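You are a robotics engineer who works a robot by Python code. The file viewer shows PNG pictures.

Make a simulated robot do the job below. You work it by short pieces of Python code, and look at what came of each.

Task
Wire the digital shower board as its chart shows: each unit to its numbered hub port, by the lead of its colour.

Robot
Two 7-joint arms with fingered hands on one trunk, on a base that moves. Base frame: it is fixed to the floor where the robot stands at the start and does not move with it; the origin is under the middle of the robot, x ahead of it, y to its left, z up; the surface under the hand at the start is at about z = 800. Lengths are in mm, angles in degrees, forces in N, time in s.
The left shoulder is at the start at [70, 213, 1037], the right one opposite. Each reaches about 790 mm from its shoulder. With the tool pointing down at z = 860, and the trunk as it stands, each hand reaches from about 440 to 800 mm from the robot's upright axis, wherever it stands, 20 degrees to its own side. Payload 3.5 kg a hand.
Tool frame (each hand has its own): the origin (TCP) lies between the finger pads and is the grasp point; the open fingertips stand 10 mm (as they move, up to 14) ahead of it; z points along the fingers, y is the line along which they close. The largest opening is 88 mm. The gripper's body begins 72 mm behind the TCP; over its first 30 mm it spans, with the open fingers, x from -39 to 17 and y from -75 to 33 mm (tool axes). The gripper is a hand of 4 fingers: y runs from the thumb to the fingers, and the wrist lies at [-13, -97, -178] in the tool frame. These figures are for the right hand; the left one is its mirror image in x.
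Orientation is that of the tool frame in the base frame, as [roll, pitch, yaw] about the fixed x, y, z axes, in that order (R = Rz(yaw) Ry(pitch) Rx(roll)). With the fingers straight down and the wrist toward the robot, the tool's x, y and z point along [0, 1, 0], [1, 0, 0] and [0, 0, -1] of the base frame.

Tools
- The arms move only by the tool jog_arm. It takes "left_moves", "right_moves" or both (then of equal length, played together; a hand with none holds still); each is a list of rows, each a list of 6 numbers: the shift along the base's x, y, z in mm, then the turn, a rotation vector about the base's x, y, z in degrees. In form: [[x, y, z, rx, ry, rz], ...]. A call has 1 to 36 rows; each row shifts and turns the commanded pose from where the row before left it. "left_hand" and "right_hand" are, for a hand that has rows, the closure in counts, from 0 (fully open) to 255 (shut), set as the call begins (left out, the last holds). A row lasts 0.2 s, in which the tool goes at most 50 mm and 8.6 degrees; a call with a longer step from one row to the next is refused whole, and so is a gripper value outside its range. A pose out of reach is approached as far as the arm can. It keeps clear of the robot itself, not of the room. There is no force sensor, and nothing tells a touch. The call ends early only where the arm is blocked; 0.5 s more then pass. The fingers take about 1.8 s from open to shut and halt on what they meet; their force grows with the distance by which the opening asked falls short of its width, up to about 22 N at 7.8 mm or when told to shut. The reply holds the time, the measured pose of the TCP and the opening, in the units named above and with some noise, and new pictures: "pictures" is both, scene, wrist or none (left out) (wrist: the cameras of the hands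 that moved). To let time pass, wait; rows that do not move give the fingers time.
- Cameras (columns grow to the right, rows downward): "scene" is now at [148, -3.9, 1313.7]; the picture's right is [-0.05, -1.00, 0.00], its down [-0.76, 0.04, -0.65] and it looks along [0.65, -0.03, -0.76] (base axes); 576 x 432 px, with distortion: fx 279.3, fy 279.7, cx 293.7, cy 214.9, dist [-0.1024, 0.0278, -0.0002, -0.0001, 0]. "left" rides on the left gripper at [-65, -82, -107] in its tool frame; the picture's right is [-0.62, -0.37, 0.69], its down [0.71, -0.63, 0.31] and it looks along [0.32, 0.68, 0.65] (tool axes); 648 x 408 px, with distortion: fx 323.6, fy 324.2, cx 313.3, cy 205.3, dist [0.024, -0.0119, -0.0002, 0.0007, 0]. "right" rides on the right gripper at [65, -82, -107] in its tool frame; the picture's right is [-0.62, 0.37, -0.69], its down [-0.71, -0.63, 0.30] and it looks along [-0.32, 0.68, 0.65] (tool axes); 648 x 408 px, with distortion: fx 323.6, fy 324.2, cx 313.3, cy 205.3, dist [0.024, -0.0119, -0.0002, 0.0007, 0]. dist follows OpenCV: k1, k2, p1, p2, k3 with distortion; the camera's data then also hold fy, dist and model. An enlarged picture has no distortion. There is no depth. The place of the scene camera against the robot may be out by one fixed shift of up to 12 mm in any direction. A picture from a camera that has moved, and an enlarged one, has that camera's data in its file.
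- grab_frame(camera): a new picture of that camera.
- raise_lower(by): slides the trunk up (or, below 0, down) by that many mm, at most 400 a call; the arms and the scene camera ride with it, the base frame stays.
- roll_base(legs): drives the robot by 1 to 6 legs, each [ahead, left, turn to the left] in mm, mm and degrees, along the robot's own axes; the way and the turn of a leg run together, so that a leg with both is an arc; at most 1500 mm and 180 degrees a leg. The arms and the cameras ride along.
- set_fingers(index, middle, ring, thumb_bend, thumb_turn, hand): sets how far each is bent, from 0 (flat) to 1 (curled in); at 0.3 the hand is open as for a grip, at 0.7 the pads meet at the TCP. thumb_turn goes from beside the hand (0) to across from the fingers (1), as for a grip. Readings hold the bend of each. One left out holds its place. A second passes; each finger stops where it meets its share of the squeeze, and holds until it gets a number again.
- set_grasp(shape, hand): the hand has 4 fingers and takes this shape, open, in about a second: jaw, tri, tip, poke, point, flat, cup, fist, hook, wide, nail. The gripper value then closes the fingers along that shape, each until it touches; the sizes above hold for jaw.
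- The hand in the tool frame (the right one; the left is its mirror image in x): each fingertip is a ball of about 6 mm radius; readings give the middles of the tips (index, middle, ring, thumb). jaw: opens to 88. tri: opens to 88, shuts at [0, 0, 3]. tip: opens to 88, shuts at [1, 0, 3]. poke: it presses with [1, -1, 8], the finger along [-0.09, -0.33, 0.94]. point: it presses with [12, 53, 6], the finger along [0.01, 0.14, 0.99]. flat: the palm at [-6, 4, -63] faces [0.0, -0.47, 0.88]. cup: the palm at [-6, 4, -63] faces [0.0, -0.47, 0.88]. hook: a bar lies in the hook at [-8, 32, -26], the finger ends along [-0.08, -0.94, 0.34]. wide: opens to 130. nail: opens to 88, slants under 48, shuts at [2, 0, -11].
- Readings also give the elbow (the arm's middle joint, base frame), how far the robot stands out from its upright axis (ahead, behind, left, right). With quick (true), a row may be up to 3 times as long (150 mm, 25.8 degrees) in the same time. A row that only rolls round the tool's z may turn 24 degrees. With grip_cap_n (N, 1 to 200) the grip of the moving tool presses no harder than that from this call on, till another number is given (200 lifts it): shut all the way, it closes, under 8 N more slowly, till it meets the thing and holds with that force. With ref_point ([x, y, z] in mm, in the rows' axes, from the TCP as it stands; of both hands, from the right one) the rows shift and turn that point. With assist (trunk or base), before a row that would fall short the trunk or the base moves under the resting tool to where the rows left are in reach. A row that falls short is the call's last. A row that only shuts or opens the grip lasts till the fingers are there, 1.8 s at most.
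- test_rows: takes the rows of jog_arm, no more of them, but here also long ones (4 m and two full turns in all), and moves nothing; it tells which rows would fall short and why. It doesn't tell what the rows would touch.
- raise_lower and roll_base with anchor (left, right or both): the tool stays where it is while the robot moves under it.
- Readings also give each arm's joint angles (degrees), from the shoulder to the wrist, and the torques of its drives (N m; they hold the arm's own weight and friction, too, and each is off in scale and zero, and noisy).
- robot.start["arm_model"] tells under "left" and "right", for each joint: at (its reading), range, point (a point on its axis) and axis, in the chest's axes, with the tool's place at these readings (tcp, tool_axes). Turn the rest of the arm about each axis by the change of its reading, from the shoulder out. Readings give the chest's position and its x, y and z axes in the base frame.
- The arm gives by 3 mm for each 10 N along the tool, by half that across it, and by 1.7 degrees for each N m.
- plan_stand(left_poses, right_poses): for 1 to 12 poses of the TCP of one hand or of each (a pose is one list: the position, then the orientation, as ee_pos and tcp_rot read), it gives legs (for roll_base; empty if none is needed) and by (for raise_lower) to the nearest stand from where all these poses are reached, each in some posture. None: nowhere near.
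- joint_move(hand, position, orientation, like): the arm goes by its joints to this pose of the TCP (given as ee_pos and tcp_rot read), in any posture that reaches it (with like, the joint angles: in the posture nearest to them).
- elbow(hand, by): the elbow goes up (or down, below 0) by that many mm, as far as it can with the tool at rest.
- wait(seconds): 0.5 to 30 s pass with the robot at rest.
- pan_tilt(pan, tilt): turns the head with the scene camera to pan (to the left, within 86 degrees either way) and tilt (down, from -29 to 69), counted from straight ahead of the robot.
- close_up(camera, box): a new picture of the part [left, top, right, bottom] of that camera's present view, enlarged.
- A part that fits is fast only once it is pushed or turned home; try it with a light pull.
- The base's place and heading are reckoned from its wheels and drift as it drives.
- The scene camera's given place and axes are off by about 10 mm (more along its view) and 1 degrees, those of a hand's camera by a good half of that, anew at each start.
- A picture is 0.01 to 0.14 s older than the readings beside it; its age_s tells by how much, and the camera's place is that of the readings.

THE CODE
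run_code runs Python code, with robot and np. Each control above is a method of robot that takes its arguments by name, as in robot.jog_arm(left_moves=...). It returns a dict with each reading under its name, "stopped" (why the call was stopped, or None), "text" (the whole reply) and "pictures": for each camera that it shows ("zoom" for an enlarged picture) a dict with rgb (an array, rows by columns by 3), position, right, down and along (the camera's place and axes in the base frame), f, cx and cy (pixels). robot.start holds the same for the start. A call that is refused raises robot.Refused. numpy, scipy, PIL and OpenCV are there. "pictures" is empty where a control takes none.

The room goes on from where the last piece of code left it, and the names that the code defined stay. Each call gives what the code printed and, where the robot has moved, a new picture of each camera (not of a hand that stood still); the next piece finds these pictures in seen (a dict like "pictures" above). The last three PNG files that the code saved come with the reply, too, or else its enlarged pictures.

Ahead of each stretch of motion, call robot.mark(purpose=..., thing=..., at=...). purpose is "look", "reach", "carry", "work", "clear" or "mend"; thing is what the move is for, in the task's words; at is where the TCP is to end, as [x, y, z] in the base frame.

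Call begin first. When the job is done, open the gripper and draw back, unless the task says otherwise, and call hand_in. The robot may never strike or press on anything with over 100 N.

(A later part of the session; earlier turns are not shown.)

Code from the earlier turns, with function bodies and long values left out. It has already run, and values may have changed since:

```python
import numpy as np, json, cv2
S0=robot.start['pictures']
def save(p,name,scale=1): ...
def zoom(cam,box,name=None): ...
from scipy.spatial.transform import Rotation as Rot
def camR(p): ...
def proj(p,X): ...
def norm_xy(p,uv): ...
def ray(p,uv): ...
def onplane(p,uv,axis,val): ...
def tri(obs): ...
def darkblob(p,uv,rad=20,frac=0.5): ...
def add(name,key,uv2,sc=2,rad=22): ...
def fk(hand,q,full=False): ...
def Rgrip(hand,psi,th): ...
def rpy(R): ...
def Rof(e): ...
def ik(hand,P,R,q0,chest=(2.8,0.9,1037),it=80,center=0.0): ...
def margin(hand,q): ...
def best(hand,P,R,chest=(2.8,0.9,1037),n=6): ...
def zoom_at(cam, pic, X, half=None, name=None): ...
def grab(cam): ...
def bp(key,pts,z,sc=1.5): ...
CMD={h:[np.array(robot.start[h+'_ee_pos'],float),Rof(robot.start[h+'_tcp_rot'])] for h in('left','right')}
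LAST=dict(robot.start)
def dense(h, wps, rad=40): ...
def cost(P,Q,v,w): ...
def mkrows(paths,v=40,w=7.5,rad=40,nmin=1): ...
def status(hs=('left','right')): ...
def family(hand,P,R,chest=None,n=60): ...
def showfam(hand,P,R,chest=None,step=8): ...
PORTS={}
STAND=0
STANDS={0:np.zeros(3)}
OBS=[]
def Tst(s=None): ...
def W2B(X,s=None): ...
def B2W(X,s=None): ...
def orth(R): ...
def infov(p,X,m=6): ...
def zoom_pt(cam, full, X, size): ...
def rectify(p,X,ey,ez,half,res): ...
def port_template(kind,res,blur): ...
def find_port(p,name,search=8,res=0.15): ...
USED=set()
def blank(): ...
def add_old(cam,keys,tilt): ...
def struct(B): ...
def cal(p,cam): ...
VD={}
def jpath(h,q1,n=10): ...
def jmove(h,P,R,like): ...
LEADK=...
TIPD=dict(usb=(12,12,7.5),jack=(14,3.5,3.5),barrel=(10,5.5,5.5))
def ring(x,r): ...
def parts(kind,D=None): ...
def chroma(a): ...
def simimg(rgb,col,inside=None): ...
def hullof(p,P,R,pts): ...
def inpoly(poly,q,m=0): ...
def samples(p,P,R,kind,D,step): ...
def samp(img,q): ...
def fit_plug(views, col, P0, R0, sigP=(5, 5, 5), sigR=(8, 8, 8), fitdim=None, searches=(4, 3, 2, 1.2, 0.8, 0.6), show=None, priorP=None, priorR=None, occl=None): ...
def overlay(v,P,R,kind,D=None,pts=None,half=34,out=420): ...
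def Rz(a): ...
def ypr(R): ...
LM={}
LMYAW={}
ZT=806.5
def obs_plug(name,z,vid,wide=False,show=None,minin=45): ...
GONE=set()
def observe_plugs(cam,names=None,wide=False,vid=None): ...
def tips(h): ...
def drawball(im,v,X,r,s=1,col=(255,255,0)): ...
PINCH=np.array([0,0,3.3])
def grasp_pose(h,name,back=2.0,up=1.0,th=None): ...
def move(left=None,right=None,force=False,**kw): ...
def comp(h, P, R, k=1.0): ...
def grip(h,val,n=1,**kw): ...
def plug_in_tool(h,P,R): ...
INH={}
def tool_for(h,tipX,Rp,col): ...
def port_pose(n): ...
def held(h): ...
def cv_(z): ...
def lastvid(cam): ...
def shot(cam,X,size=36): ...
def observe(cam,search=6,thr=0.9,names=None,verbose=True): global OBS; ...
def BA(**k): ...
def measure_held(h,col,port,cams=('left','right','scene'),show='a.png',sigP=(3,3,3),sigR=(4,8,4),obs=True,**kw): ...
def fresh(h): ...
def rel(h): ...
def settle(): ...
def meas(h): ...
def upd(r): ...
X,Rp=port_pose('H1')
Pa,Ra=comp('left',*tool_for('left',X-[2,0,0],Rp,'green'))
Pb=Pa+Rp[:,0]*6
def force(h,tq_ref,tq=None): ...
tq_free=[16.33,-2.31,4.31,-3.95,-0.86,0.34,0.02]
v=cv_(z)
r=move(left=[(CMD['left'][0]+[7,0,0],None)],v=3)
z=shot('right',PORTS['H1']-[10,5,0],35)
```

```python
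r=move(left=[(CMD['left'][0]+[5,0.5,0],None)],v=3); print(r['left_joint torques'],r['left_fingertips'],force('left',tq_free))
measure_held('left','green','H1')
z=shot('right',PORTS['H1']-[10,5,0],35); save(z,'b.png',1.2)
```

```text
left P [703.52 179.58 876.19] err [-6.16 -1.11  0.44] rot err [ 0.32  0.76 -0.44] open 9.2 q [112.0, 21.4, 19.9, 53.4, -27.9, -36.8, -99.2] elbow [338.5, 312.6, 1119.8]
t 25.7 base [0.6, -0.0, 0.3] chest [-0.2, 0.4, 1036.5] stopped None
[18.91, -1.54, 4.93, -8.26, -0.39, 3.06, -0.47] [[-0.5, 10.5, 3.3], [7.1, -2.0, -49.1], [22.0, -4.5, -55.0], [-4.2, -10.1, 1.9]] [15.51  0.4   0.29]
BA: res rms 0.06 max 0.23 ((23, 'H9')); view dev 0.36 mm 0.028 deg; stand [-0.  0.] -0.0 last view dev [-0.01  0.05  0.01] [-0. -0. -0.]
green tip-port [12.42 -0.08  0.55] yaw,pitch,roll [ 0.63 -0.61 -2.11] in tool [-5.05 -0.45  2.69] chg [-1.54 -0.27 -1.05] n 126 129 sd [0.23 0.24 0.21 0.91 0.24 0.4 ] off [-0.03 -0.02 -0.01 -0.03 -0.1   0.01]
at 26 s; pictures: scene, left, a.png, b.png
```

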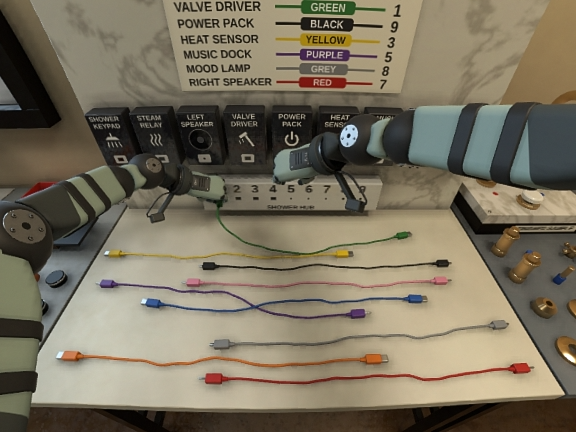

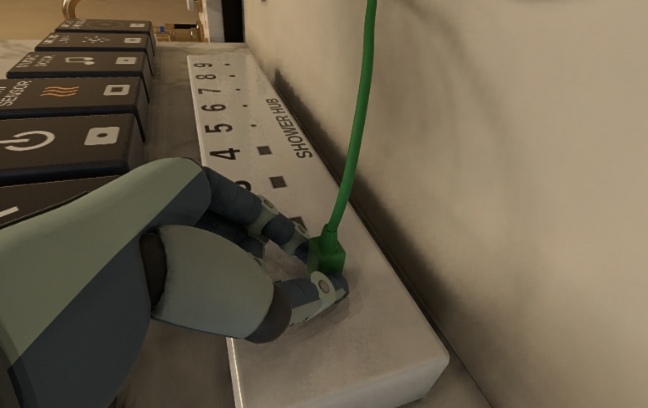

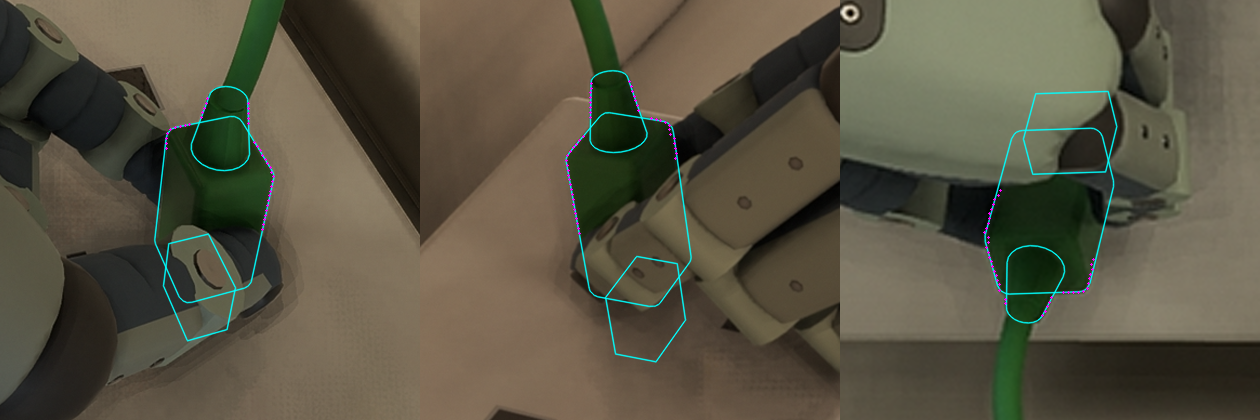

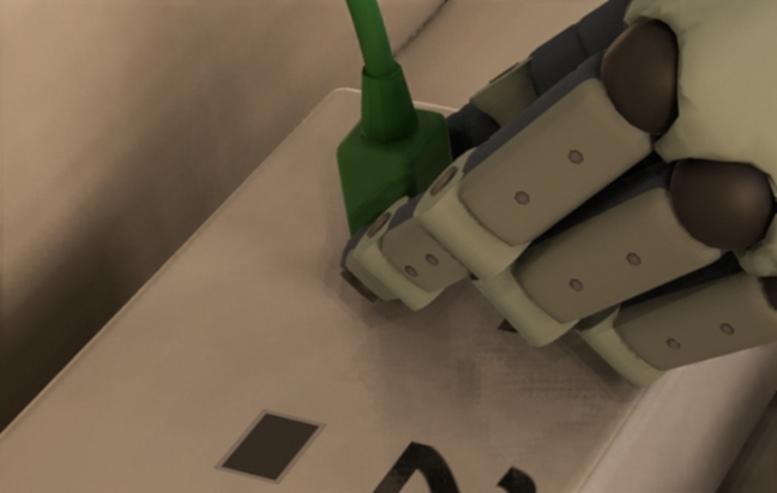

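```python
robot.mark(purpose='work',thing='green lead in hub port 1: light pull',at=[697,180,875])
r=move(left=[(CMD['left'][0]+[-13,0,0],None)],v=5); print(r['left_joint torques'],r['left_fingertips'],force('left',tq_free))
measure_held('left','green','H1')
z=shot('right',PORTS['H1']-[10,5,0],35); save(z,'b.png',1.2)
```

```text
left P [698.5  179.18 873.9 ] err [ 1.82 -1.5  -1.85] rot err [ 0.14  0.34 -0.01] open 8.5 q [115.1, 22.1, 17.7, 59.3, -28.1, -33.1, -100.2] elbow [336.2, 316.5, 1128.4]
t 27.2 base [0.8, -0.0, 0.3] chest [4.2, 1.6, 1036.1] stopped None
[17.92, -1.36, 4.03, -4.02, -0.97, 0.21, 0.08] [[0.4, 9.9, 3.4], [6.2, -2.6, -50.0], [21.9, -3.8, -55.9], [1.3, -11.3, 2.6]] [-2.95  1.9   2.83]
BA: res rms 0.06 max 0.22 ((23, 'H9')); view dev 0.37 mm 0.028 deg; stand [-0. -0.] -0.0 last view dev [ 0.12  0.02 -0.08] [-0. -0. -0.]
green tip-port [11.96 -0.63 -0.14] yaw,pitch,roll [-0.98 -0.31  0.42] in tool [-0.34 -1.03  3.95] chg [ 4.71 -0.58  1.26] n 111 139 sd [0.24 0.22 0.2  0.88 0.3  0.47] off [-0.13 -0.03 -0.09 -0.09 -0.16 -0.07]
at 27 s; pictures: scene, left, a.png, b.png
```

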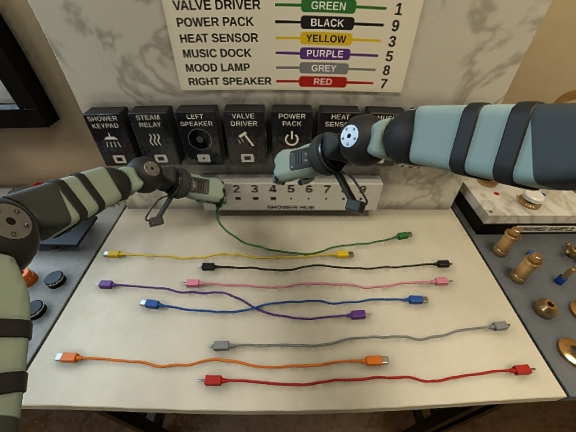

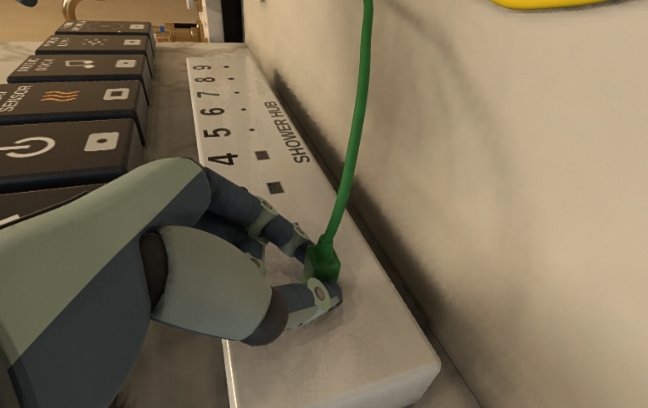

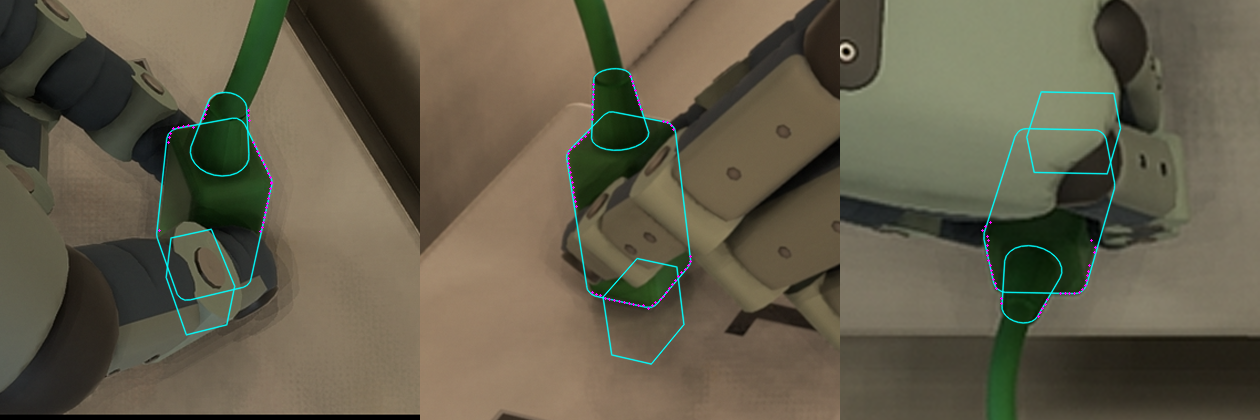

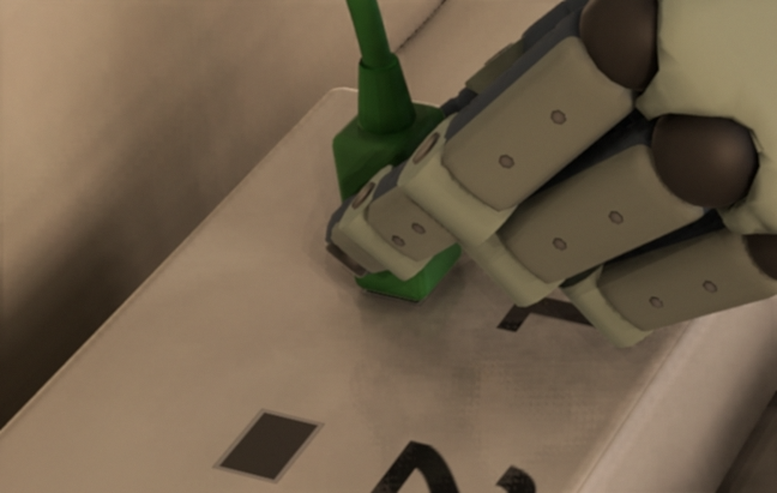

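```python
def jog(rowsd,hands={},ends=None,**kw):
    a={h+'_moves':rowsd[h] for h in rowsd}; a.update({h+'_hand':int(v) for h,v in hands.items()})
    t=robot.test_rows(**{h+'_moves':rowsd[h] for h in rowsd})['text']
    if 'short' in t: raise RuntimeError(t)
    r=upd(robot.jog_arm(**a,**kw))
    for h in (ends or {}): CMD[h]=ends[h]
    if r['stopped'] or 'reach' in r['text']: print('PROBLEM',r['text'])
    return r
def release(h,wps,other=None,val=186,hold=2,first=(1.5,0,0),v=40,oh=None):
    keep=[CMD[h][0].copy(),CMD[h][1]]; CMD[h][0]=CMD[h][0]+first; R=CMD[h][1]
    paths={h:[(CMD[h][0]-R[:,2]*32,None)]+wps}
    o='left' if h=='right' else 'right'
    if other: paths[o]=other
    rows,end=mkrows(paths,v=v,rad=18); CMD[h]=keep
    for k in rows: rows[k]=[[*(first if k==h else (0,0,0)),0,0,0]]+[[0]*6]*(hold-1)+rows[k]
    r=jog(rows,{h:val,**({o:oh} if oh else {})},end); status(list(rows)); return r
robot.mark(purpose='clear',thing='green lead, plug in hub port 1',at=[600,320,1010])
r=release('left',[([600,320,1010],Rgrip('left',0,40))])
USED.add('H1'); GONE.add('greenL')
a=zoom('scene',[200,205,440,300]); save(a,'a.png',2)
```

```text
left P [ 599.84  319.89 1009.43] err [-0.16 -0.11 -0.57] rot err [-0.01  0.44 -0.29] open 26.5 q [149.9, 37.2, -1.0, 79.8, -27.6, -44.9, -107.4] elbow [213.5, 395.0, 1224.9]
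t 29.6 base [0.7, -0.0, 0.3] chest [3.7, 0.7, 1037.0] stopped None
at 30 s; pictures: scene, left, a.png
```

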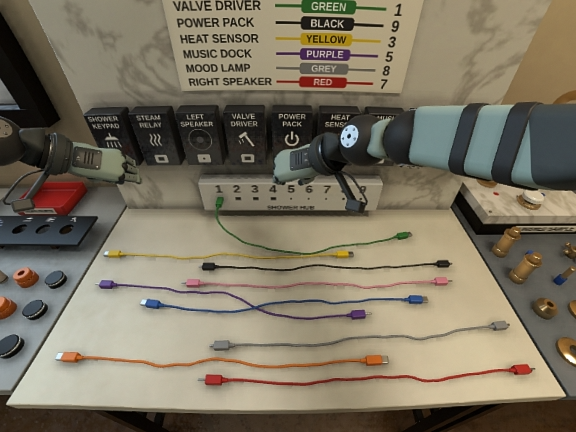

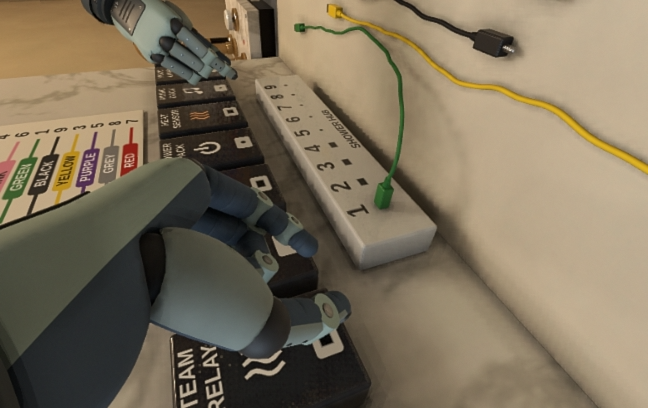

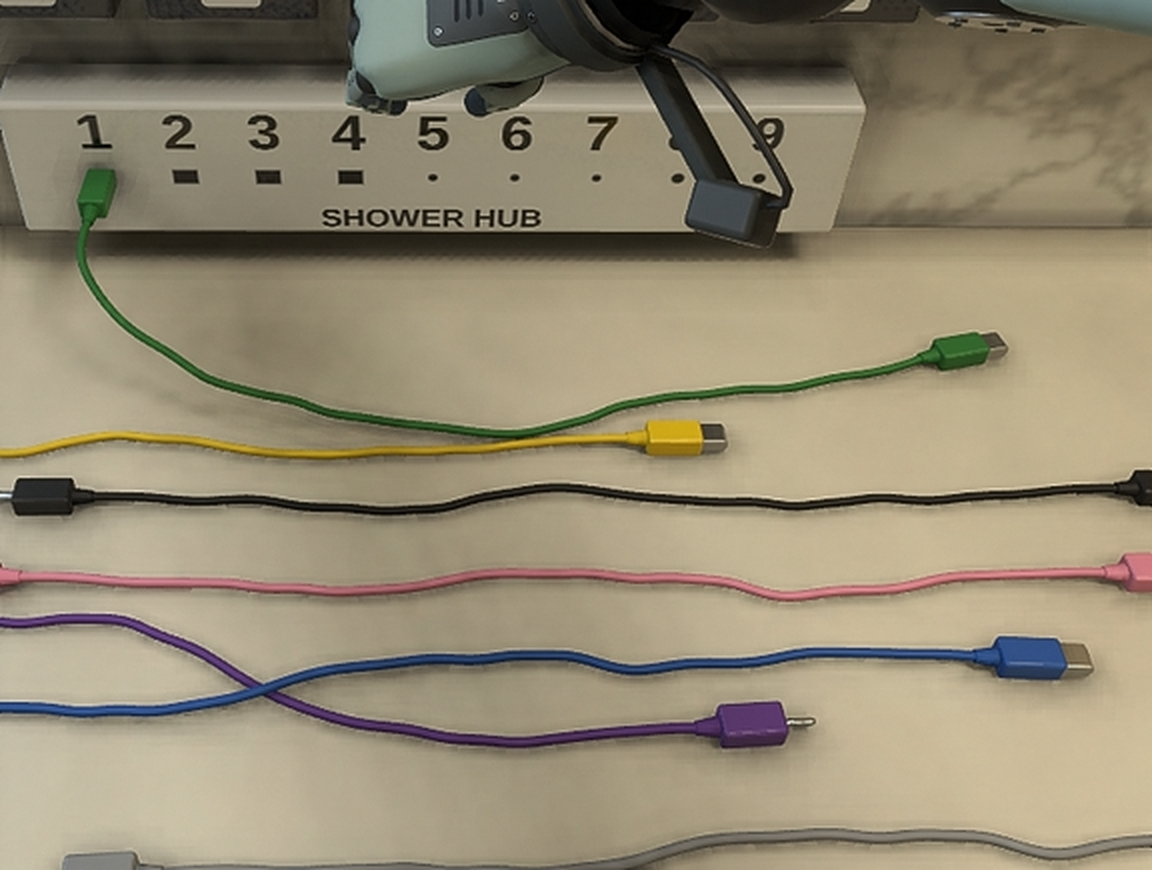

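```python
im=S0['scene']['rgb'][320:432,60:520].astype(float); im=np.clip((im/255)**0.6*255,0,255).astype(np.uint8); save(im,'a.png',2.6)
s0=cal(S0['scene'],'scene')
for uv in [(170,393),(155,372),(105,367),(388,378),(405,365),(470,348),(290,398),(228,428),(355,428)]:
    print(uv,[onplane(s0,[uv],2,z)[0][:2].round() for z in(0,150,300,600)])
```

```text
(170, 393) [array([315., 479.]), array([296., 425.]), array([277., 371.]), array([239., 262.])]
(155, 372) [array([397., 559.]), array([368., 496.]), array([340., 432.]), array([284., 305.])]
(105, 367) [array([420., 786.]), array([389., 697.]), array([358., 607.]), array([296., 428.])]
(388, 378) [array([ 321., -433.]), array([ 301., -382.]), array([ 282., -332.]), array([ 243., -232.])]
(405, 365) [array([ 365., -521.]), array([ 340., -461.]), array([ 316., -401.]), array([ 267., -280.])]
(470, 348) [array([ 405., -851.]), array([ 376., -753.]), array([ 347., -655.]), array([ 288., -458.])]
(290, 398) [array([277., -13.]), array([263., -11.]), array([248.,  -9.]), array([219.,  -5.])]
(228, 428) [array([185., 232.]), array([181., 206.]), array([177., 180.]), array([169., 128.])]
(355, 428) [array([ 155., -258.]), array([ 154., -228.]), array([ 154., -198.]), array([ 153., -138.])]
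at 30 s; pictures: a.png
```

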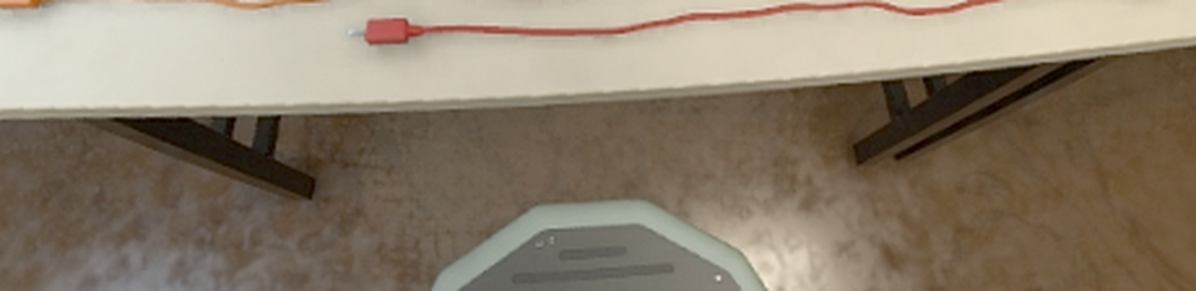

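```python
TH=42
def chk(h,P,R,base,dz=0,lab=''):
    ch=(base[0]+3,base[1],1037+dz); out=[]
    for q0 in ([120,15,15,70,-25,-25,-100],[120,0,30,90,60,5,-15],[110,25,50,70,10,-25,-125]):
        q,ep,er,pts=ik(h,P,R,q0,ch,center=0.15,it=60)
        if ep<2 and er<1: out.append((margin(h,q).min(),q,pts[3]))
    out.sort(key=lambda a:-a[0])
    print(lab,h,base,dz,[(round(m),np.round(q).astype(int).tolist(),np.round(e).astype(int).tolist()) for m,q,e in out[:1]])
def insp(h,n): return PORTS[n]-[8,0,-3],Rgrip(h,0,TH)
sf_=cal(grab('scene'),'scene'); LM['greenR2']=onplane(sf_,[(403,236)],2,ZT)[0]
OBS[:]=[(o[0],'greenRold',o[2]) if o[1]=='greenR' else o for o in OBS]; LM['greenRold']=LM['greenR']; GONE.add('greenRold'); LM['greenR']=LM.pop('greenR2'); LMYAW['greenR']=-78
observe('scene');observe('left');observe_plugs('scene',['greenR'],wide=True); observe_plugs('scene',['yellowR','blackL','blackR']); BA(verbose=True); print(LM['greenR'],LMYAW['greenR'],LM['yellowR'])
for base in((30,110),(20,80),(40,60)):
    chk('right',*grasp_pose('right','yellowR'),base,lab='yR'); chk('right',*grasp_pose('right','greenR'),base,lab='gR')
    for n in('H3','U4','H2'): chk('right',*insp('right',n),base,lab=n)
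    chk('right',*grasp_pose('right','blueR'),base,lab='bR');chk('left',*grasp_pose('left','blueL'),base,lab='bL');chk('left',*insp('left','U1'),base,lab='U1')
blank()
```

```text
view 33 scene H2 U2 H3 U3 H4 U4 H5 H6 H7 H8 H9
view 34 left H2 H3 H4 U4 H5 U5 H6 U6 H7 U7 H8 H9
scene ['greenR:ok 108/115 d=[1.4 1.6]']
scene ['yellowR:ok 115/123 d=[0.1 0.1]', 'blackL:ok 109/112 d=[0.1 0. ]', 'blackR:ok 108/117 d=[-0.   0.3]']
left [ 5.04 -2.48 -4.73] [ 0.35 -0.39 -0.54] sd [0.73 0.37 0.43] [0.08 0.04 0.05] fs 0.0000
right [-4.93  4.18  6.98] [-0.29  0.01 -0.25] sd [0.75 0.46 0.5 ] [0.08 0.05 0.05] fs 0.0000
scene [-4.6  -3.1   4.61] [-0.39  1.29 -0.06] sd [4.13 1.3  1.82] [0.07 0.07 0.06] fs 0.0000
SSH [-3.08  4.5  -3.89] board [714.15   0.16 870.73  -0.    45.   100.01   0.    -0.02 117.99] yaw -0.06 sd [0.33 0.33 0.76] ZT 805.33 +- 0.79 max port dev 0.06
BA: res rms 0.06 max 0.22 ((23, 'H9')); view dev 0.36 mm 0.029 deg; stand [-0.  0.] -0.0 last view dev [ 0.17 -0.05 -0.07] [ 0.05 -0.03  0.07]
[ 644.73 -288.62  805.33] -77.27059040121422 [ 584.38 -122.2   805.33]
yR right (30, 110) 0 [(19, [122, -4, 28, 99, 63, 13, -11], [362, -72, 1173])]
gR right (30, 110) 0 [(45, [125, 24, 12, 93, 29, 24, -54], [340, -217, 1170])]
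H3 right (30, 110) 0 [(38, [113, 15, 45, 74, 5, -11, -115], [375, -161, 1133])]
U4 right (30, 110) 0 [(37, [124, 14, 51, 69, 14, -22, -111], [353, -152, 1185])]
H2 right (30, 110) 0 [(32, [111, 9, 48, 69, 8, -10, -113], [382, -129, 1127])]
bR right (30, 110) 0 [(11, [132, 15, 14, 133, 62, 35, 0], [332, -172, 1210])]
bL left (30, 110) 0 [(7, [130, -16, 40, 130, 73, 14, 22], [328, 225, 1200])]
U1 left (30, 110) 0 [(42, [128, 39, 31, 62, -2, -48, -123], [304, 495, 1167])]
yR right (20, 80) 0 [(16, [120, -7, 31, 93, 65, 10, -12], [354, -82, 1162])]
gR right (20, 80) 0 [(43, [123, 20, 16, 91, 33, 23, -51], [340, -227, 1166])]
H3 right (20, 80) 0 [(33, [111, 10, 47, 67, 6, -12, -113], [372, -163, 1124])]
U4 right (20, 80) 0 [(31, [121, 8, 52, 62, 15, -24, -110], [352, -152, 1176])]
H2 right (20, 80) 0 [(26, [109, 3, 49, 62, 9, -12, -112], [376, -129, 1116])]
bR right (20, 80) 0 [(13, [131, 8, 18, 131, 64, 30, 5], [330, -167, 1209])]
bL left (20, 80) 0 [(12, [130, -11, 35, 132, 71, 19, 19], [325, 218, 1203])]
U1 left (20, 80) 0 [(46, [124, 35, 19, 49, -26, -53, -106], [311, 454, 1152])]
yR right (40, 60) 0 [(14, [120, -9, 35, 96, 70, 10, -8], [372, -93, 1163])]
gR right (40, 60) 0 [(42, [125, 19, 18, 97, 38, 26, -46], [358, -242, 1175])]
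H3 right (40, 60) 0 [(33, [112, 10, 49, 73, 8, -8, -112], [390, -182, 1131])]
U4 right (40, 60) 0 [(31, [123, 8, 54, 68, 17, -19, -109], [368, -172, 1184])]
H2 right (40, 60) 0 [(26, [110, 3, 52, 67, 12, -8, -111], [395, -146, 1122])]
bR right (40, 60) 0 [(8, [131, 1, 19, 136, 65, 28, 15], [351, -150, 1211])]
bL left (40, 60) 0 [(6, [131, -12, 33, 138, 71, 22, 24], [343, 198, 1206])]
U1 left (40, 60) 0 [(43, [127, 36, 9, 51, -39, -51, -98], [321, 442, 1159])]
at 30 s; pictures: z.png
```

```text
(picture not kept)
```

```python
def base_pose(): return np.array(LAST['robot x, y, heading'],float)
def roll(dx,dy):
    # shift the base by dx,dy along the base frame's axes
    global STAND
    b0=base_pose(); a=np.radians(b0[2]); leg=[float(dx*np.cos(a)+dy*np.sin(a)),float(-dx*np.sin(a)+dy*np.cos(a)),0]
    r=upd(robot.roll_base(legs=[leg])); b1=base_pose(); Rr=Rz(b1[2]-b0[2])
    for h in CMD: CMD[h]=[Rr@(CMD[h][0]-[b0[0],b0[1],0])+[b1[0],b1[1],0],Rr@CMD[h][1]]
    STANDS[STAND+1]=STANDS[STAND].copy(); STAND+=1
    print('base',b1,r['stopped']); 
    observe('scene',search=14,thr=0.93); BA(); return r
def grasp_pose(h,name,back=4.0,up=1.2,th=None):
    th=TH if th is None else th; psi=LMYAW[name]+np.degrees(STANDS[STAND][2]); R=Rgrip(h,psi,th)
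    X=W2B(LM[name])-back*np.array([np.cos(np.radians(psi)),np.sin(np.radians(psi)),0])+[0,0,up]
    return X-R@PINCH,R
robot.mark(purpose='reach',thing='yellow lead, right plug',at=[584,-118,809])
roll(20,105); status()
observe('left');observe('right');observe_plugs('scene',['yellowR','greenR']); BA()
P,R=grasp_pose('right','yellowR'); print(P)
move(right=[(P+[0,0,70],R),(P+[0,0,28],R)],test=True); blank()
```

```text
base [ 20.8 102.9   0.2] None
view 35 scene U1 H2 U2 H3 U3 H4 H5 H8 H9
BA: res rms 0.06 max 0.22 ((23, 'H9')); view dev 0.36 mm 0.029 deg; stand [-0.86 -0.62] -0.04 last view dev [0.   0.   0.04] [0. 0. 0.]
left P [ 620.3   421.53 1011.  ] err [-0.36 -0.33  1.  ] rot err [ 0.13  0.31 -0.08] open 26.5 q [150.0, 37.2, -1.0, 79.9, -27.6, -44.8, -107.4] elbow [236.2, 492.7, 1226.1]
right P [630.77 102.74 998.13] err [ 0.67  0.91 -1.87] rot err [0.06 0.37 0.2 ] open 24.2 q [143.3, 6.0, 25.2, 88.5, -12.0, -15.8, -86.3] elbow [288.4, -129.8, 1258.8]
t 31.4 base [20.8, 102.9, 0.2] chest [23.1, 103.0, 1036.4] stopped None
view 36 left H2 H3 U3 H4 U4 H5 U5 H6 U6 H7 H8 H9
view 37 right U1 H2 U2:0.94 H3 H4 U4
scene ['yellowR:ok 113/122 d=[-0.   0.1]', 'greenR:ok 107/113 d=[0.  0.2]']
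BA: res rms 0.06 max 0.22 ((23, 'H9')); view dev 0.36 mm 0.030 deg; stand [-0.19 -0.88] -0.01 last view dev [-0.4   0.03  0.  ] [0.01 0.01 0.05]
[ 584.18 -116.84  809.02]
15 rows: every row is in reach
right fingertips at the last pose, as now bent (base frame): [[601.0, -118.0, 833.0], [580.0, -96.0, 872.0], [577.0, -102.0, 885.0], [564.0, -118.0, 835.0]]
at 31 s; pictures: scene, right, left, z.png
```

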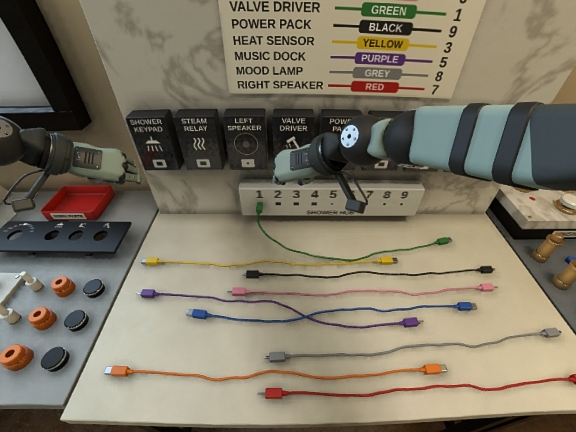

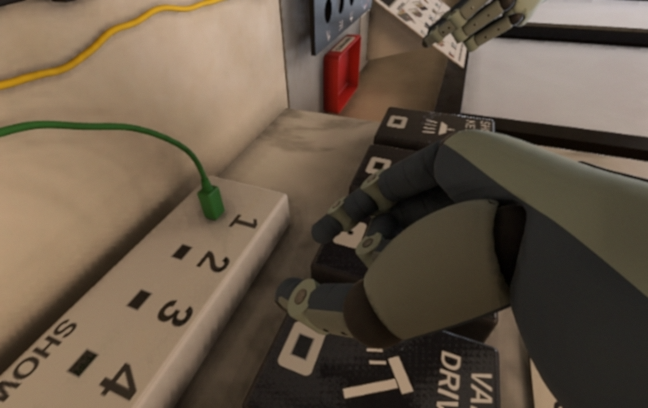

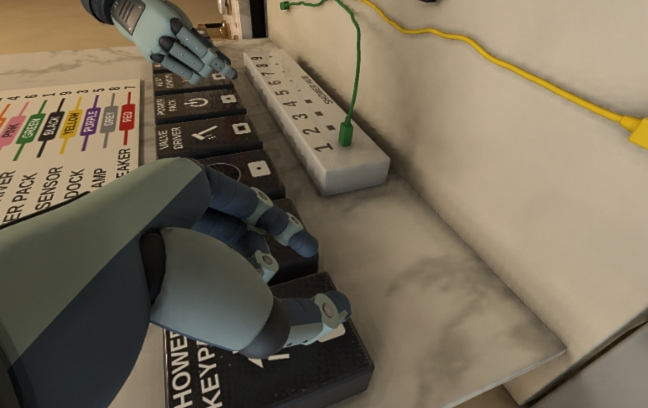

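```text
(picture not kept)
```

```python
def look_plug(h,name,show='a.png'):
    # own camera plus whichever other camera sees it; the plug lies flat on the table
    col=name[:-1]; X=W2B(LM[name]); yw=np.degrees(STANDS[STAND][2])
    zs=[shot(c,X,36) for c in (h,'scene','left' if h=='right' else 'right') if infov(cal(grab(c),c),X)]
    P,R,info=fit_plug([cv_(z) for z in zs],col,X,Rz(LMYAW[name]+yw),sigP=(1.0,1.0,0.5),sigR=(1,1,3),sigV=[.3]+[.6]*(len(zs)-1),show=show)
    print(name,'d',P-X,'yaw',ypr(R),'n',info['inl'],info['n'],'off',info['off'].ravel())
    return P,R
r=move(right=[(P+[0,0,70],R),(P+[0,0,28],R)],rad=25)
observe('right');observe('left');observe('scene'); observe_plugs('right',['yellowR','greenR','blackR']); BA(verbose=True)
PG,RG=look_plug('right','yellowR'); print(LAST['right_fingertips'],VD[lastvid('right')])
```

```text
right P [ 583.15 -115.28  835.22] err [-1.02  1.56 -1.8 ] rot err [0.28 0.05 0.46] open 24.2 q [129.6, -10.7, 20.9, 99.4, 53.4, 5.3, -8.9] elbow [327.9, -45.9, 1199.6]
t 35.4 base [20.7, 102.9, 0.2] chest [23.2, 103.4, 1036.4] stopped None
view 38 right H6 H7 U8:0.92 U9
view 39 left H2 H3 U3 H4 U4 H5 U5 H6 U6 H7 U7 H8 U8 H9 U9
view 40 scene U1 H2 U2 H3 U3 H4 U4 H5 U5 H6 U6 U7
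right ['yellowR:ok 67/93 d=[-2.  -0.1]', 'greenR:NO 4/4 d=[-3.7  4. ]']
left [ 4.84 -2.3  -4.84] [ 0.43 -0.4  -0.52] sd [0.7  0.34 0.41] [0.07 0.04 0.04] fs 0.0000
right [-4.61  3.72  6.61] [-0.35  0.02 -0.25] sd [0.71 0.38 0.41] [0.07 0.04 0.04] fs 0.0000
scene [-4.7  -3.14  4.5 ] [-0.39  1.34 -0.02] sd [4.12 1.3  1.81] [0.06 0.06 0.05] fs 0.0000
SSH [-3.25  4.82 -3.54] board [713.9    0.04 871.11  -0.    45.   100.01  -0.01  -0.02 118.  ] yaw -0.12 sd [0.28 0.29 0.73] ZT 805.66 +- 0.75 max port dev 0.07
BA: res rms 0.06 max 0.22 ((23, 'H9')); view dev 0.36 mm 0.032 deg; stand [-0.68 -0.87] -0.02 last view dev [ 0.13 -0.19 -0.02] [ 0.   -0.   -0.03]
yellowR d [ 0.46 -0.65 -0.38] yaw [-89.27   0.46  -1.74] n 152 158 off [-0.1   0.07 -0.45  0.21]
[[0.4, 17.1, 3.0], [-8.0, -2.6, -39.7], [-20.7, -5.4, -45.4], [0.7, -18.8, 2.2]] [ 0.55  0.3   0.14 -0.   -0.    0.  ]
at 35 s; pictures: scene, right, a.png
```

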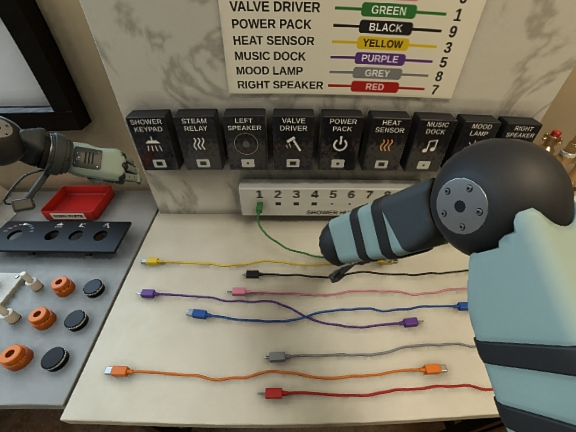

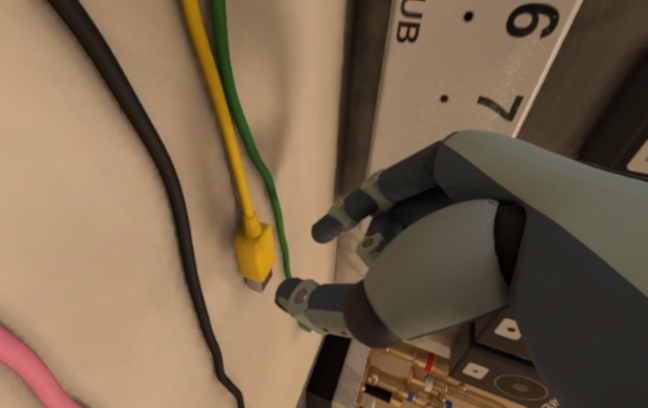

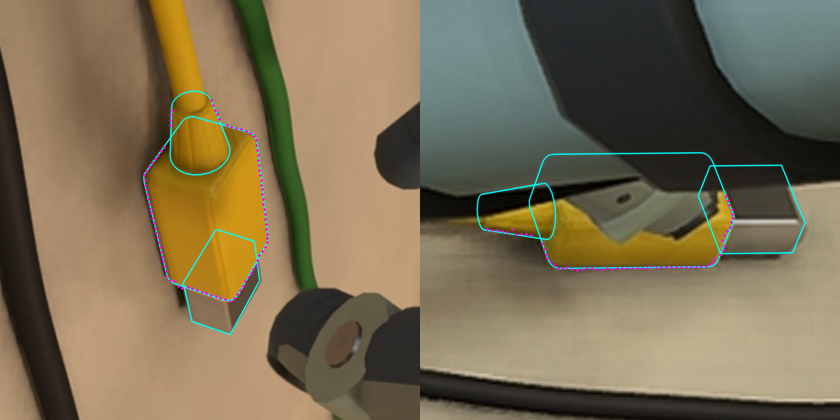

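```python
PLUG={}
def vdev(h):
    v=lastvid(h); return VD[v][:3] if v in VD else np.zeros(3)
def pinch_target(h,Pp,Rp,back=4.0,up=1.2,side=0):
    psi=ypr(Rp)[0]; R=Rgrip(h,psi,TH); d=Rz(psi)[:,0]
    return Pp-back*d+[0,0,up]+side*Rz(psi)[:,1]-R@PINCH-vdev(h),R
def descend(tg,k=0.6):
    r=move(**{h:[comp(h,*tg[h],k)] for h in tg},v=12,quiet=True)
    out={}
    for h in tg:
        out[h]=meas(h)[0]-tg[h][0]; print(h,'off target',out[h],'tips',LAST[h+'_fingertips'][0],LAST[h+'_fingertips'][3])
    return out
def close(hs):
    a={}
    for h in hs: a[h+'_moves']=[[0]*6]*2; a[h+'_hand']=255
    r=upd(robot.jog_arm(**a))
    for h in hs: print(h,'closed',r[h+'_opening'],r[h+'_fingertips'][0],r[h+'_fingertips'][3])
    return r
dv=vdev('right'); tg={'right':pinch_target('right',PG,RG)}
e=descend(tg)
if abs(e['right'][2])<1.2 and abs(e['right'][0])<2.5:
    close(['right']); INH['right']=plug_in_tool('right',PG-dv,RG); print(INH['right'][0])
    z=shot('right',PG,30); Pf,Rf,info=fit_plug([cv_(z)],'yellow',*held('right'),sigP=(1,1.5,1),sigR=(3,3,3),show='a.png'); print(plug_in_tool('right',Pf,Rf)[0],ypr(Rf),info['inl'])
```

```text
right off target [-0.06  0.83  1.45] tips [0.4, 17.1, 3.0] [0.7, -18.8, 2.2]
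at 37 s; pictures: scene, right
```

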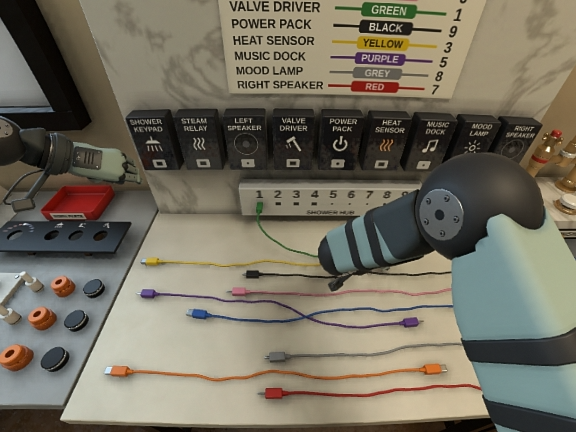

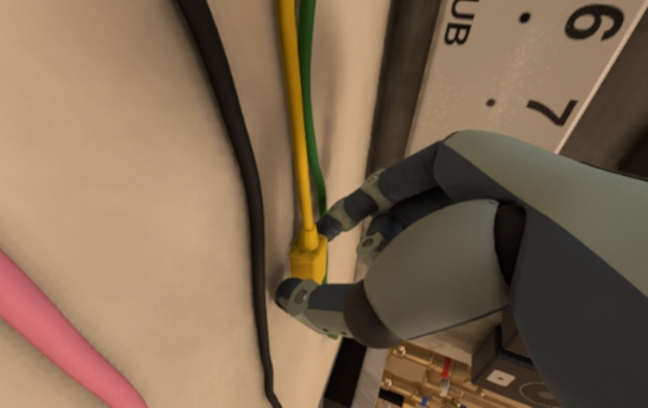

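```python
def close(corr):
    a={}
    for h,c in corr.items():
        a[h+'_moves']=[[*map(float,c),0,0,0],[0]*6,[0]*6]; a[h+'_hand']=255; CMD[h][0]=CMD[h][0]+c
    r=upd(robot.jog_arm(**a))
    for h in corr: print(h,'closed',r[h+'_opening'],r[h+'_fingertips'][0],r[h+'_fingertips'][3])
    return r
def after_grip(h,col,Pp,Rp,dv,show='a.png'):
    p,Rt=plug_in_tool(h,Pp-dv,Rp); p0=p.copy(); p[1]=-0.3; INH[h]=(p,Rt)
    z=shot(h,Pp,30); Pf,Rf,info=fit_plug([cv_(z)],col,*held(h),sigP=(1,1.0,1),sigR=(3,3,3),show=show); INH[h]=plug_in_tool(h,Pf,Rf)
    print(h,'in tool: before',p0,'fit',INH[h][0],'ypr',ypr(Rf),info['inl'],info['n'])
close({'right':-e['right']*[1,1,1.1]}); after_grip('right','yellow',PG,RG,dv); GONE.add('yellowR')
X,Rp=port_pose('H3'); P1,R1=tool_for('right',X-[14,0,0],Rp,'yellow'); print(P1,rpy(R1))
P0=CMD['right'][0]
Rw=[(P0+[-5,5,45],None),(P1+[-45,-15,10],R1),(P1,R1)]
move(right=Rw,test=True)
```

```text
right closed 11.4 [1.3, 8.7, 2.8] [0.9, -12.9, 1.9]
right in tool: before [-0.73 -0.31  6.74] fit [-2.52 -0.07  6.24] ypr [-89.53   0.16  -1.94] 43 50
[667.63  89.22 874.07] [177.19  42.06 178.03]
15 rows: every row is in reach
right fingertips at the last pose, as now bent (base frame): [[668.0, 100.0, 871.0], [645.0, 86.0, 909.0], [650.0, 82.0, 923.0], [668.0, 78.0, 871.0]]
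at 38 s; pictures: scene, right, a.png
```

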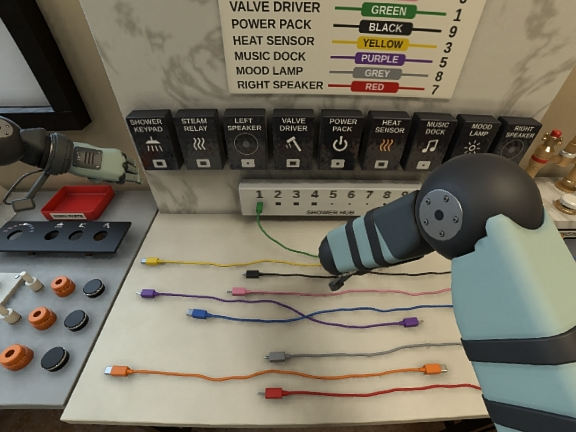

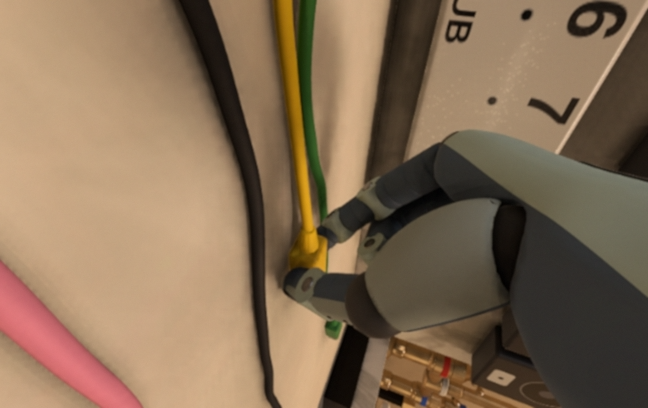

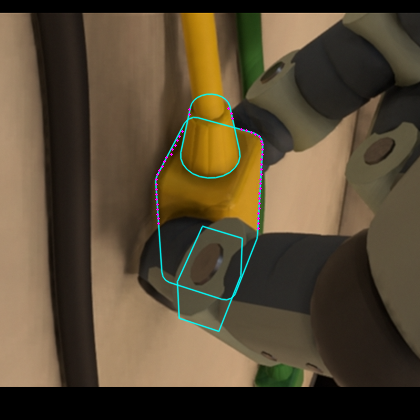

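```python
robot.mark(purpose='carry',thing='yellow lead, right plug to hub port 3',at=[694,89,874])
r=move(right=Rw,rad=25); print(r['right_fingertips'],r['right_joint torques'])
TQ={'right':r['right_joint torques']}
measure_held('right','yellow','H3',cams=('right','left','scene'),sigP=(4,4,4))
```

```text
right P [667.33  90.05 871.67] err [-0.3   0.83 -2.4 ] rot err [ 0.11  0.36 -0.04] open 10.0 q [125.1, 4.0, 18.4, 83.2, -20.8, -2.7, -93.8] elbow [346.8, -121.6, 1184.0]
t 41.5 base [20.8, 102.9, 0.1] chest [23.3, 104.8, 1036.9] stopped None
[[-0.4, 9.1, 2.5], [-7.0, -2.0, -49.1], [-21.2, -2.9, -55.3], [-0.8, -11.9, 1.6]] [15.88, 0.33, 3.27, -6.6, -1.12, 0.75, 0.09]
BA: res rms 0.06 max 0.22 ((23, 'H9')); view dev 0.36 mm 0.031 deg; stand [-0.65 -0.81] -0.02 last view dev [ 0.14 -0.15 -0.05] [ 0.   -0.   -0.02]
yellow tip-port [-15.81  -2.24  -2.3 ] yaw,pitch,roll [-3.27 -0.37 -1.75] in tool [-1.54 -1.59  5.22] chg [ 0.99 -1.52 -1.02] n 106 129 sd [0.22 0.27 0.19 0.61 0.26 0.58] off [ 0.16  0.01  0.13 -0.11  0.26  0.08]
at 43 s; pictures: scene, right, a.png
```

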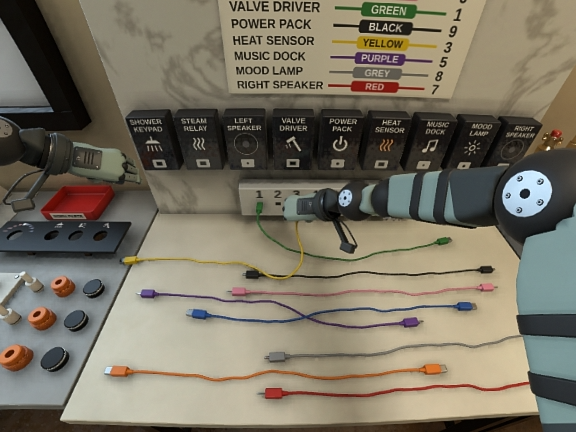

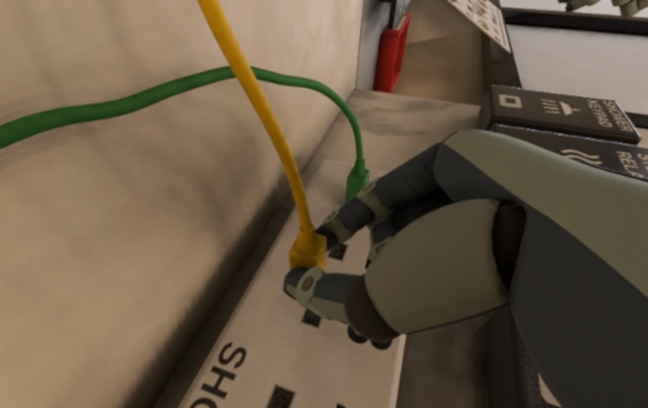

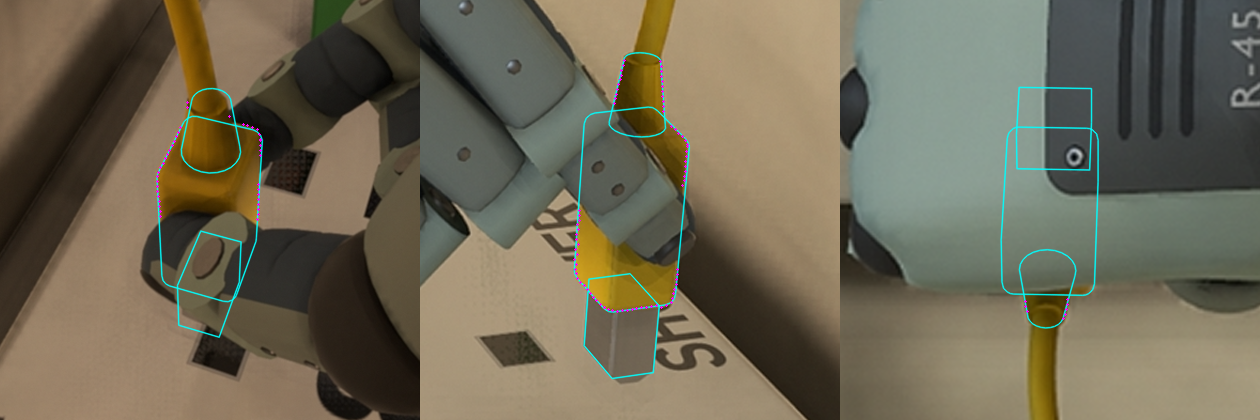

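```python
def align(h,col,port,gap,v=6):
    X,Rp=port_pose(port); P,R=tool_for(h,X-Rp[:,0]*gap,Rp,col)
    return move(**{h:[comp(h,P,R)]},v=v,quiet=True)
align('right','yellow','H3',3.5)
measure_held('right','yellow','H3',cams=('right','left','scene'))
z=shot('left',W2B(PORTS['H3'])-[10,0,0],35); save(z,'b.png',1.2)
z=shot('scene',[590,470,805],90); save(z,'c.png')
```

```text
BA: res rms 0.06 max 0.22 ((23, 'H9')); view dev 0.36 mm 0.032 deg; stand [-0.78 -0.69] -0.01 last view dev [ 0.05 -0.12 -0.01] [ 0.   -0.   -0.01]
yellow tip-port [-3.81  1.07  1.17] yaw,pitch,roll [ 1.93 -0.97  1.12] in tool [-2.12 -1.06  6.33] chg [-0.58  0.53  1.11] n 110 131 sd [0.22 0.27 0.19 0.69 0.31 0.7 ] off [ 0.08  0.01  0.06 -0.1  -0.03 -0.01]
at 45 s; pictures: scene, right, a.png, b.png, c.png
```

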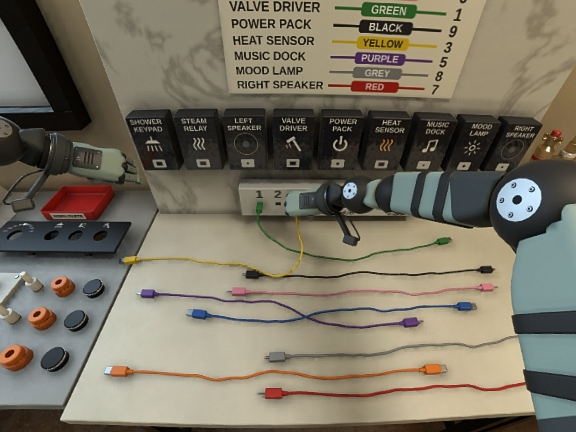

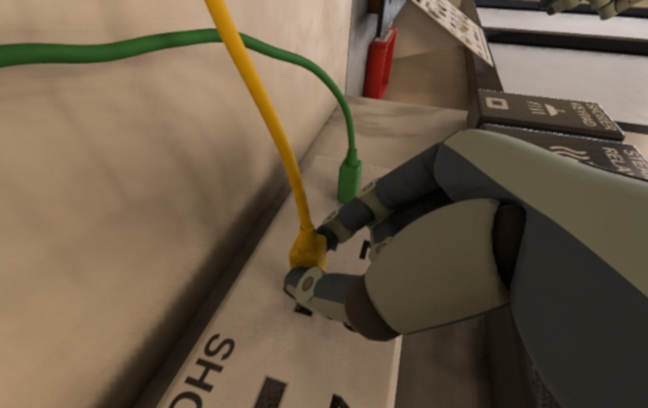

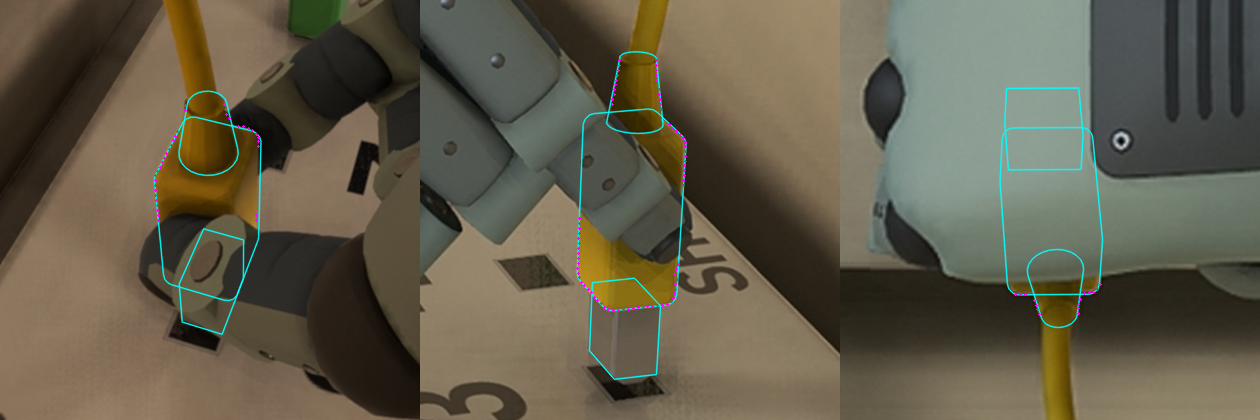

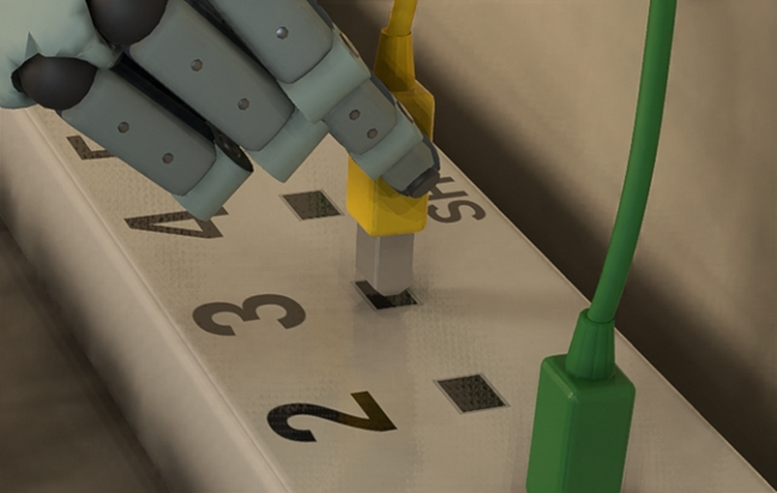

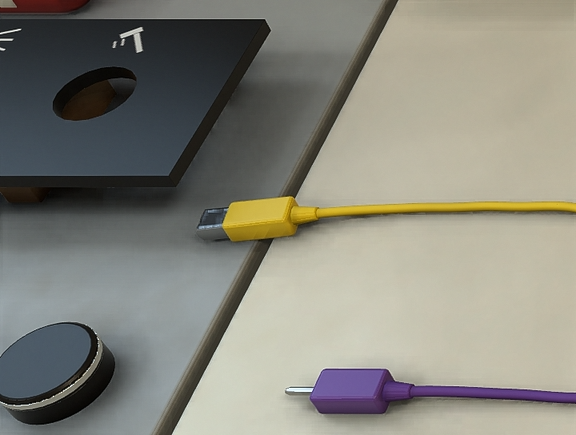

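```python
def enter(h,col,port,depth=5,k=0.85):
    X,Rp=port_pose(port); P,R=comp(h,*tool_for(h,X-Rp[:,0]*1.8,Rp,col)); P0,R0=CMD[h]
    d=P-P0; ax=Rp[:,0]; lat=d-ax*(d@ax); Pa=P0+ax*max(0,d@ax)+lat*k; Ra=Rot.from_rotvec(Rot.from_matrix(R@R0.T).as_rotvec()*k).as_matrix()@R0
    Pb=P0+ax*(d@ax+1.8+depth)+lat*k; ZERO[h]=Pb+ax*(TIPD[LEADK[col]][0]+0.2-depth)
    rows=[np.r_[Pa-P0,np.degrees(Rot.from_matrix(Ra@R0.T).as_rotvec())].tolist(),[0]*6]
    n=int(np.ceil(np.linalg.norm(Pb-Pa)/2.6)); rows+=[np.r_[(Pb-Pa)/n,0,0,0].tolist()]*n
    TQ[h]=LAST[h+'_joint torques']
    r=jog({h:rows},ends={h:[Pb,Ra]}); print('force',force(h,TQ[h]),'err',meas(h)[0]-CMD[h][0]); return r
def press(h,over=11,lat=(0,0,0),v=3.5):
    ax=port_pose('H5')[1][:,0]; P=ZERO[h]+ax*over+lat; ZERO[h]=ZERO[h]+lat
    r=move(**{h:[(P,None)]},v=v,quiet=True); print('force',force(h,TQ[h]),'err',meas(h)[0]-CMD[h][0],LAST[h+'_fingertips'][0],LAST[h+'_fingertips'][3]); return r
ZERO={}
robot.mark(purpose='work',thing='yellow lead, plug into hub port 3',at=[694,89,874])
enter('right','yellow','H3')
e=measure_held('right','yellow','H3',cams=('right','left','scene'))
z=shot('left',W2B(PORTS['H3'])-[10,0,0],35); save(z,'b.png',1.0)
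```

```text
force [ 6.54  1.29 -1.13] err [-1.83  1.26 -1.56]
BA: res rms 0.06 max 0.22 ((23, 'H9')); view dev 0.35 mm 0.032 deg; stand [-0.79 -0.65] -0.01 last view dev [-0.01 -0.1   0.01] [-0.    0.   -0.01]
yellow tip-port [2.58 1.16 0.73] yaw,pitch,roll [ 1.16 -1.6   4.4 ] in tool [-0.39 -1.1   4.53] chg [ 1.73 -0.04 -1.8 ] n 116 134 sd [0.22 0.25 0.2  0.8  0.23 0.55] off [ 0.37  0.17  0.34 -0.19  0.21  0.21]
at 46 s; pictures: scene, right, a.png, b.png
```

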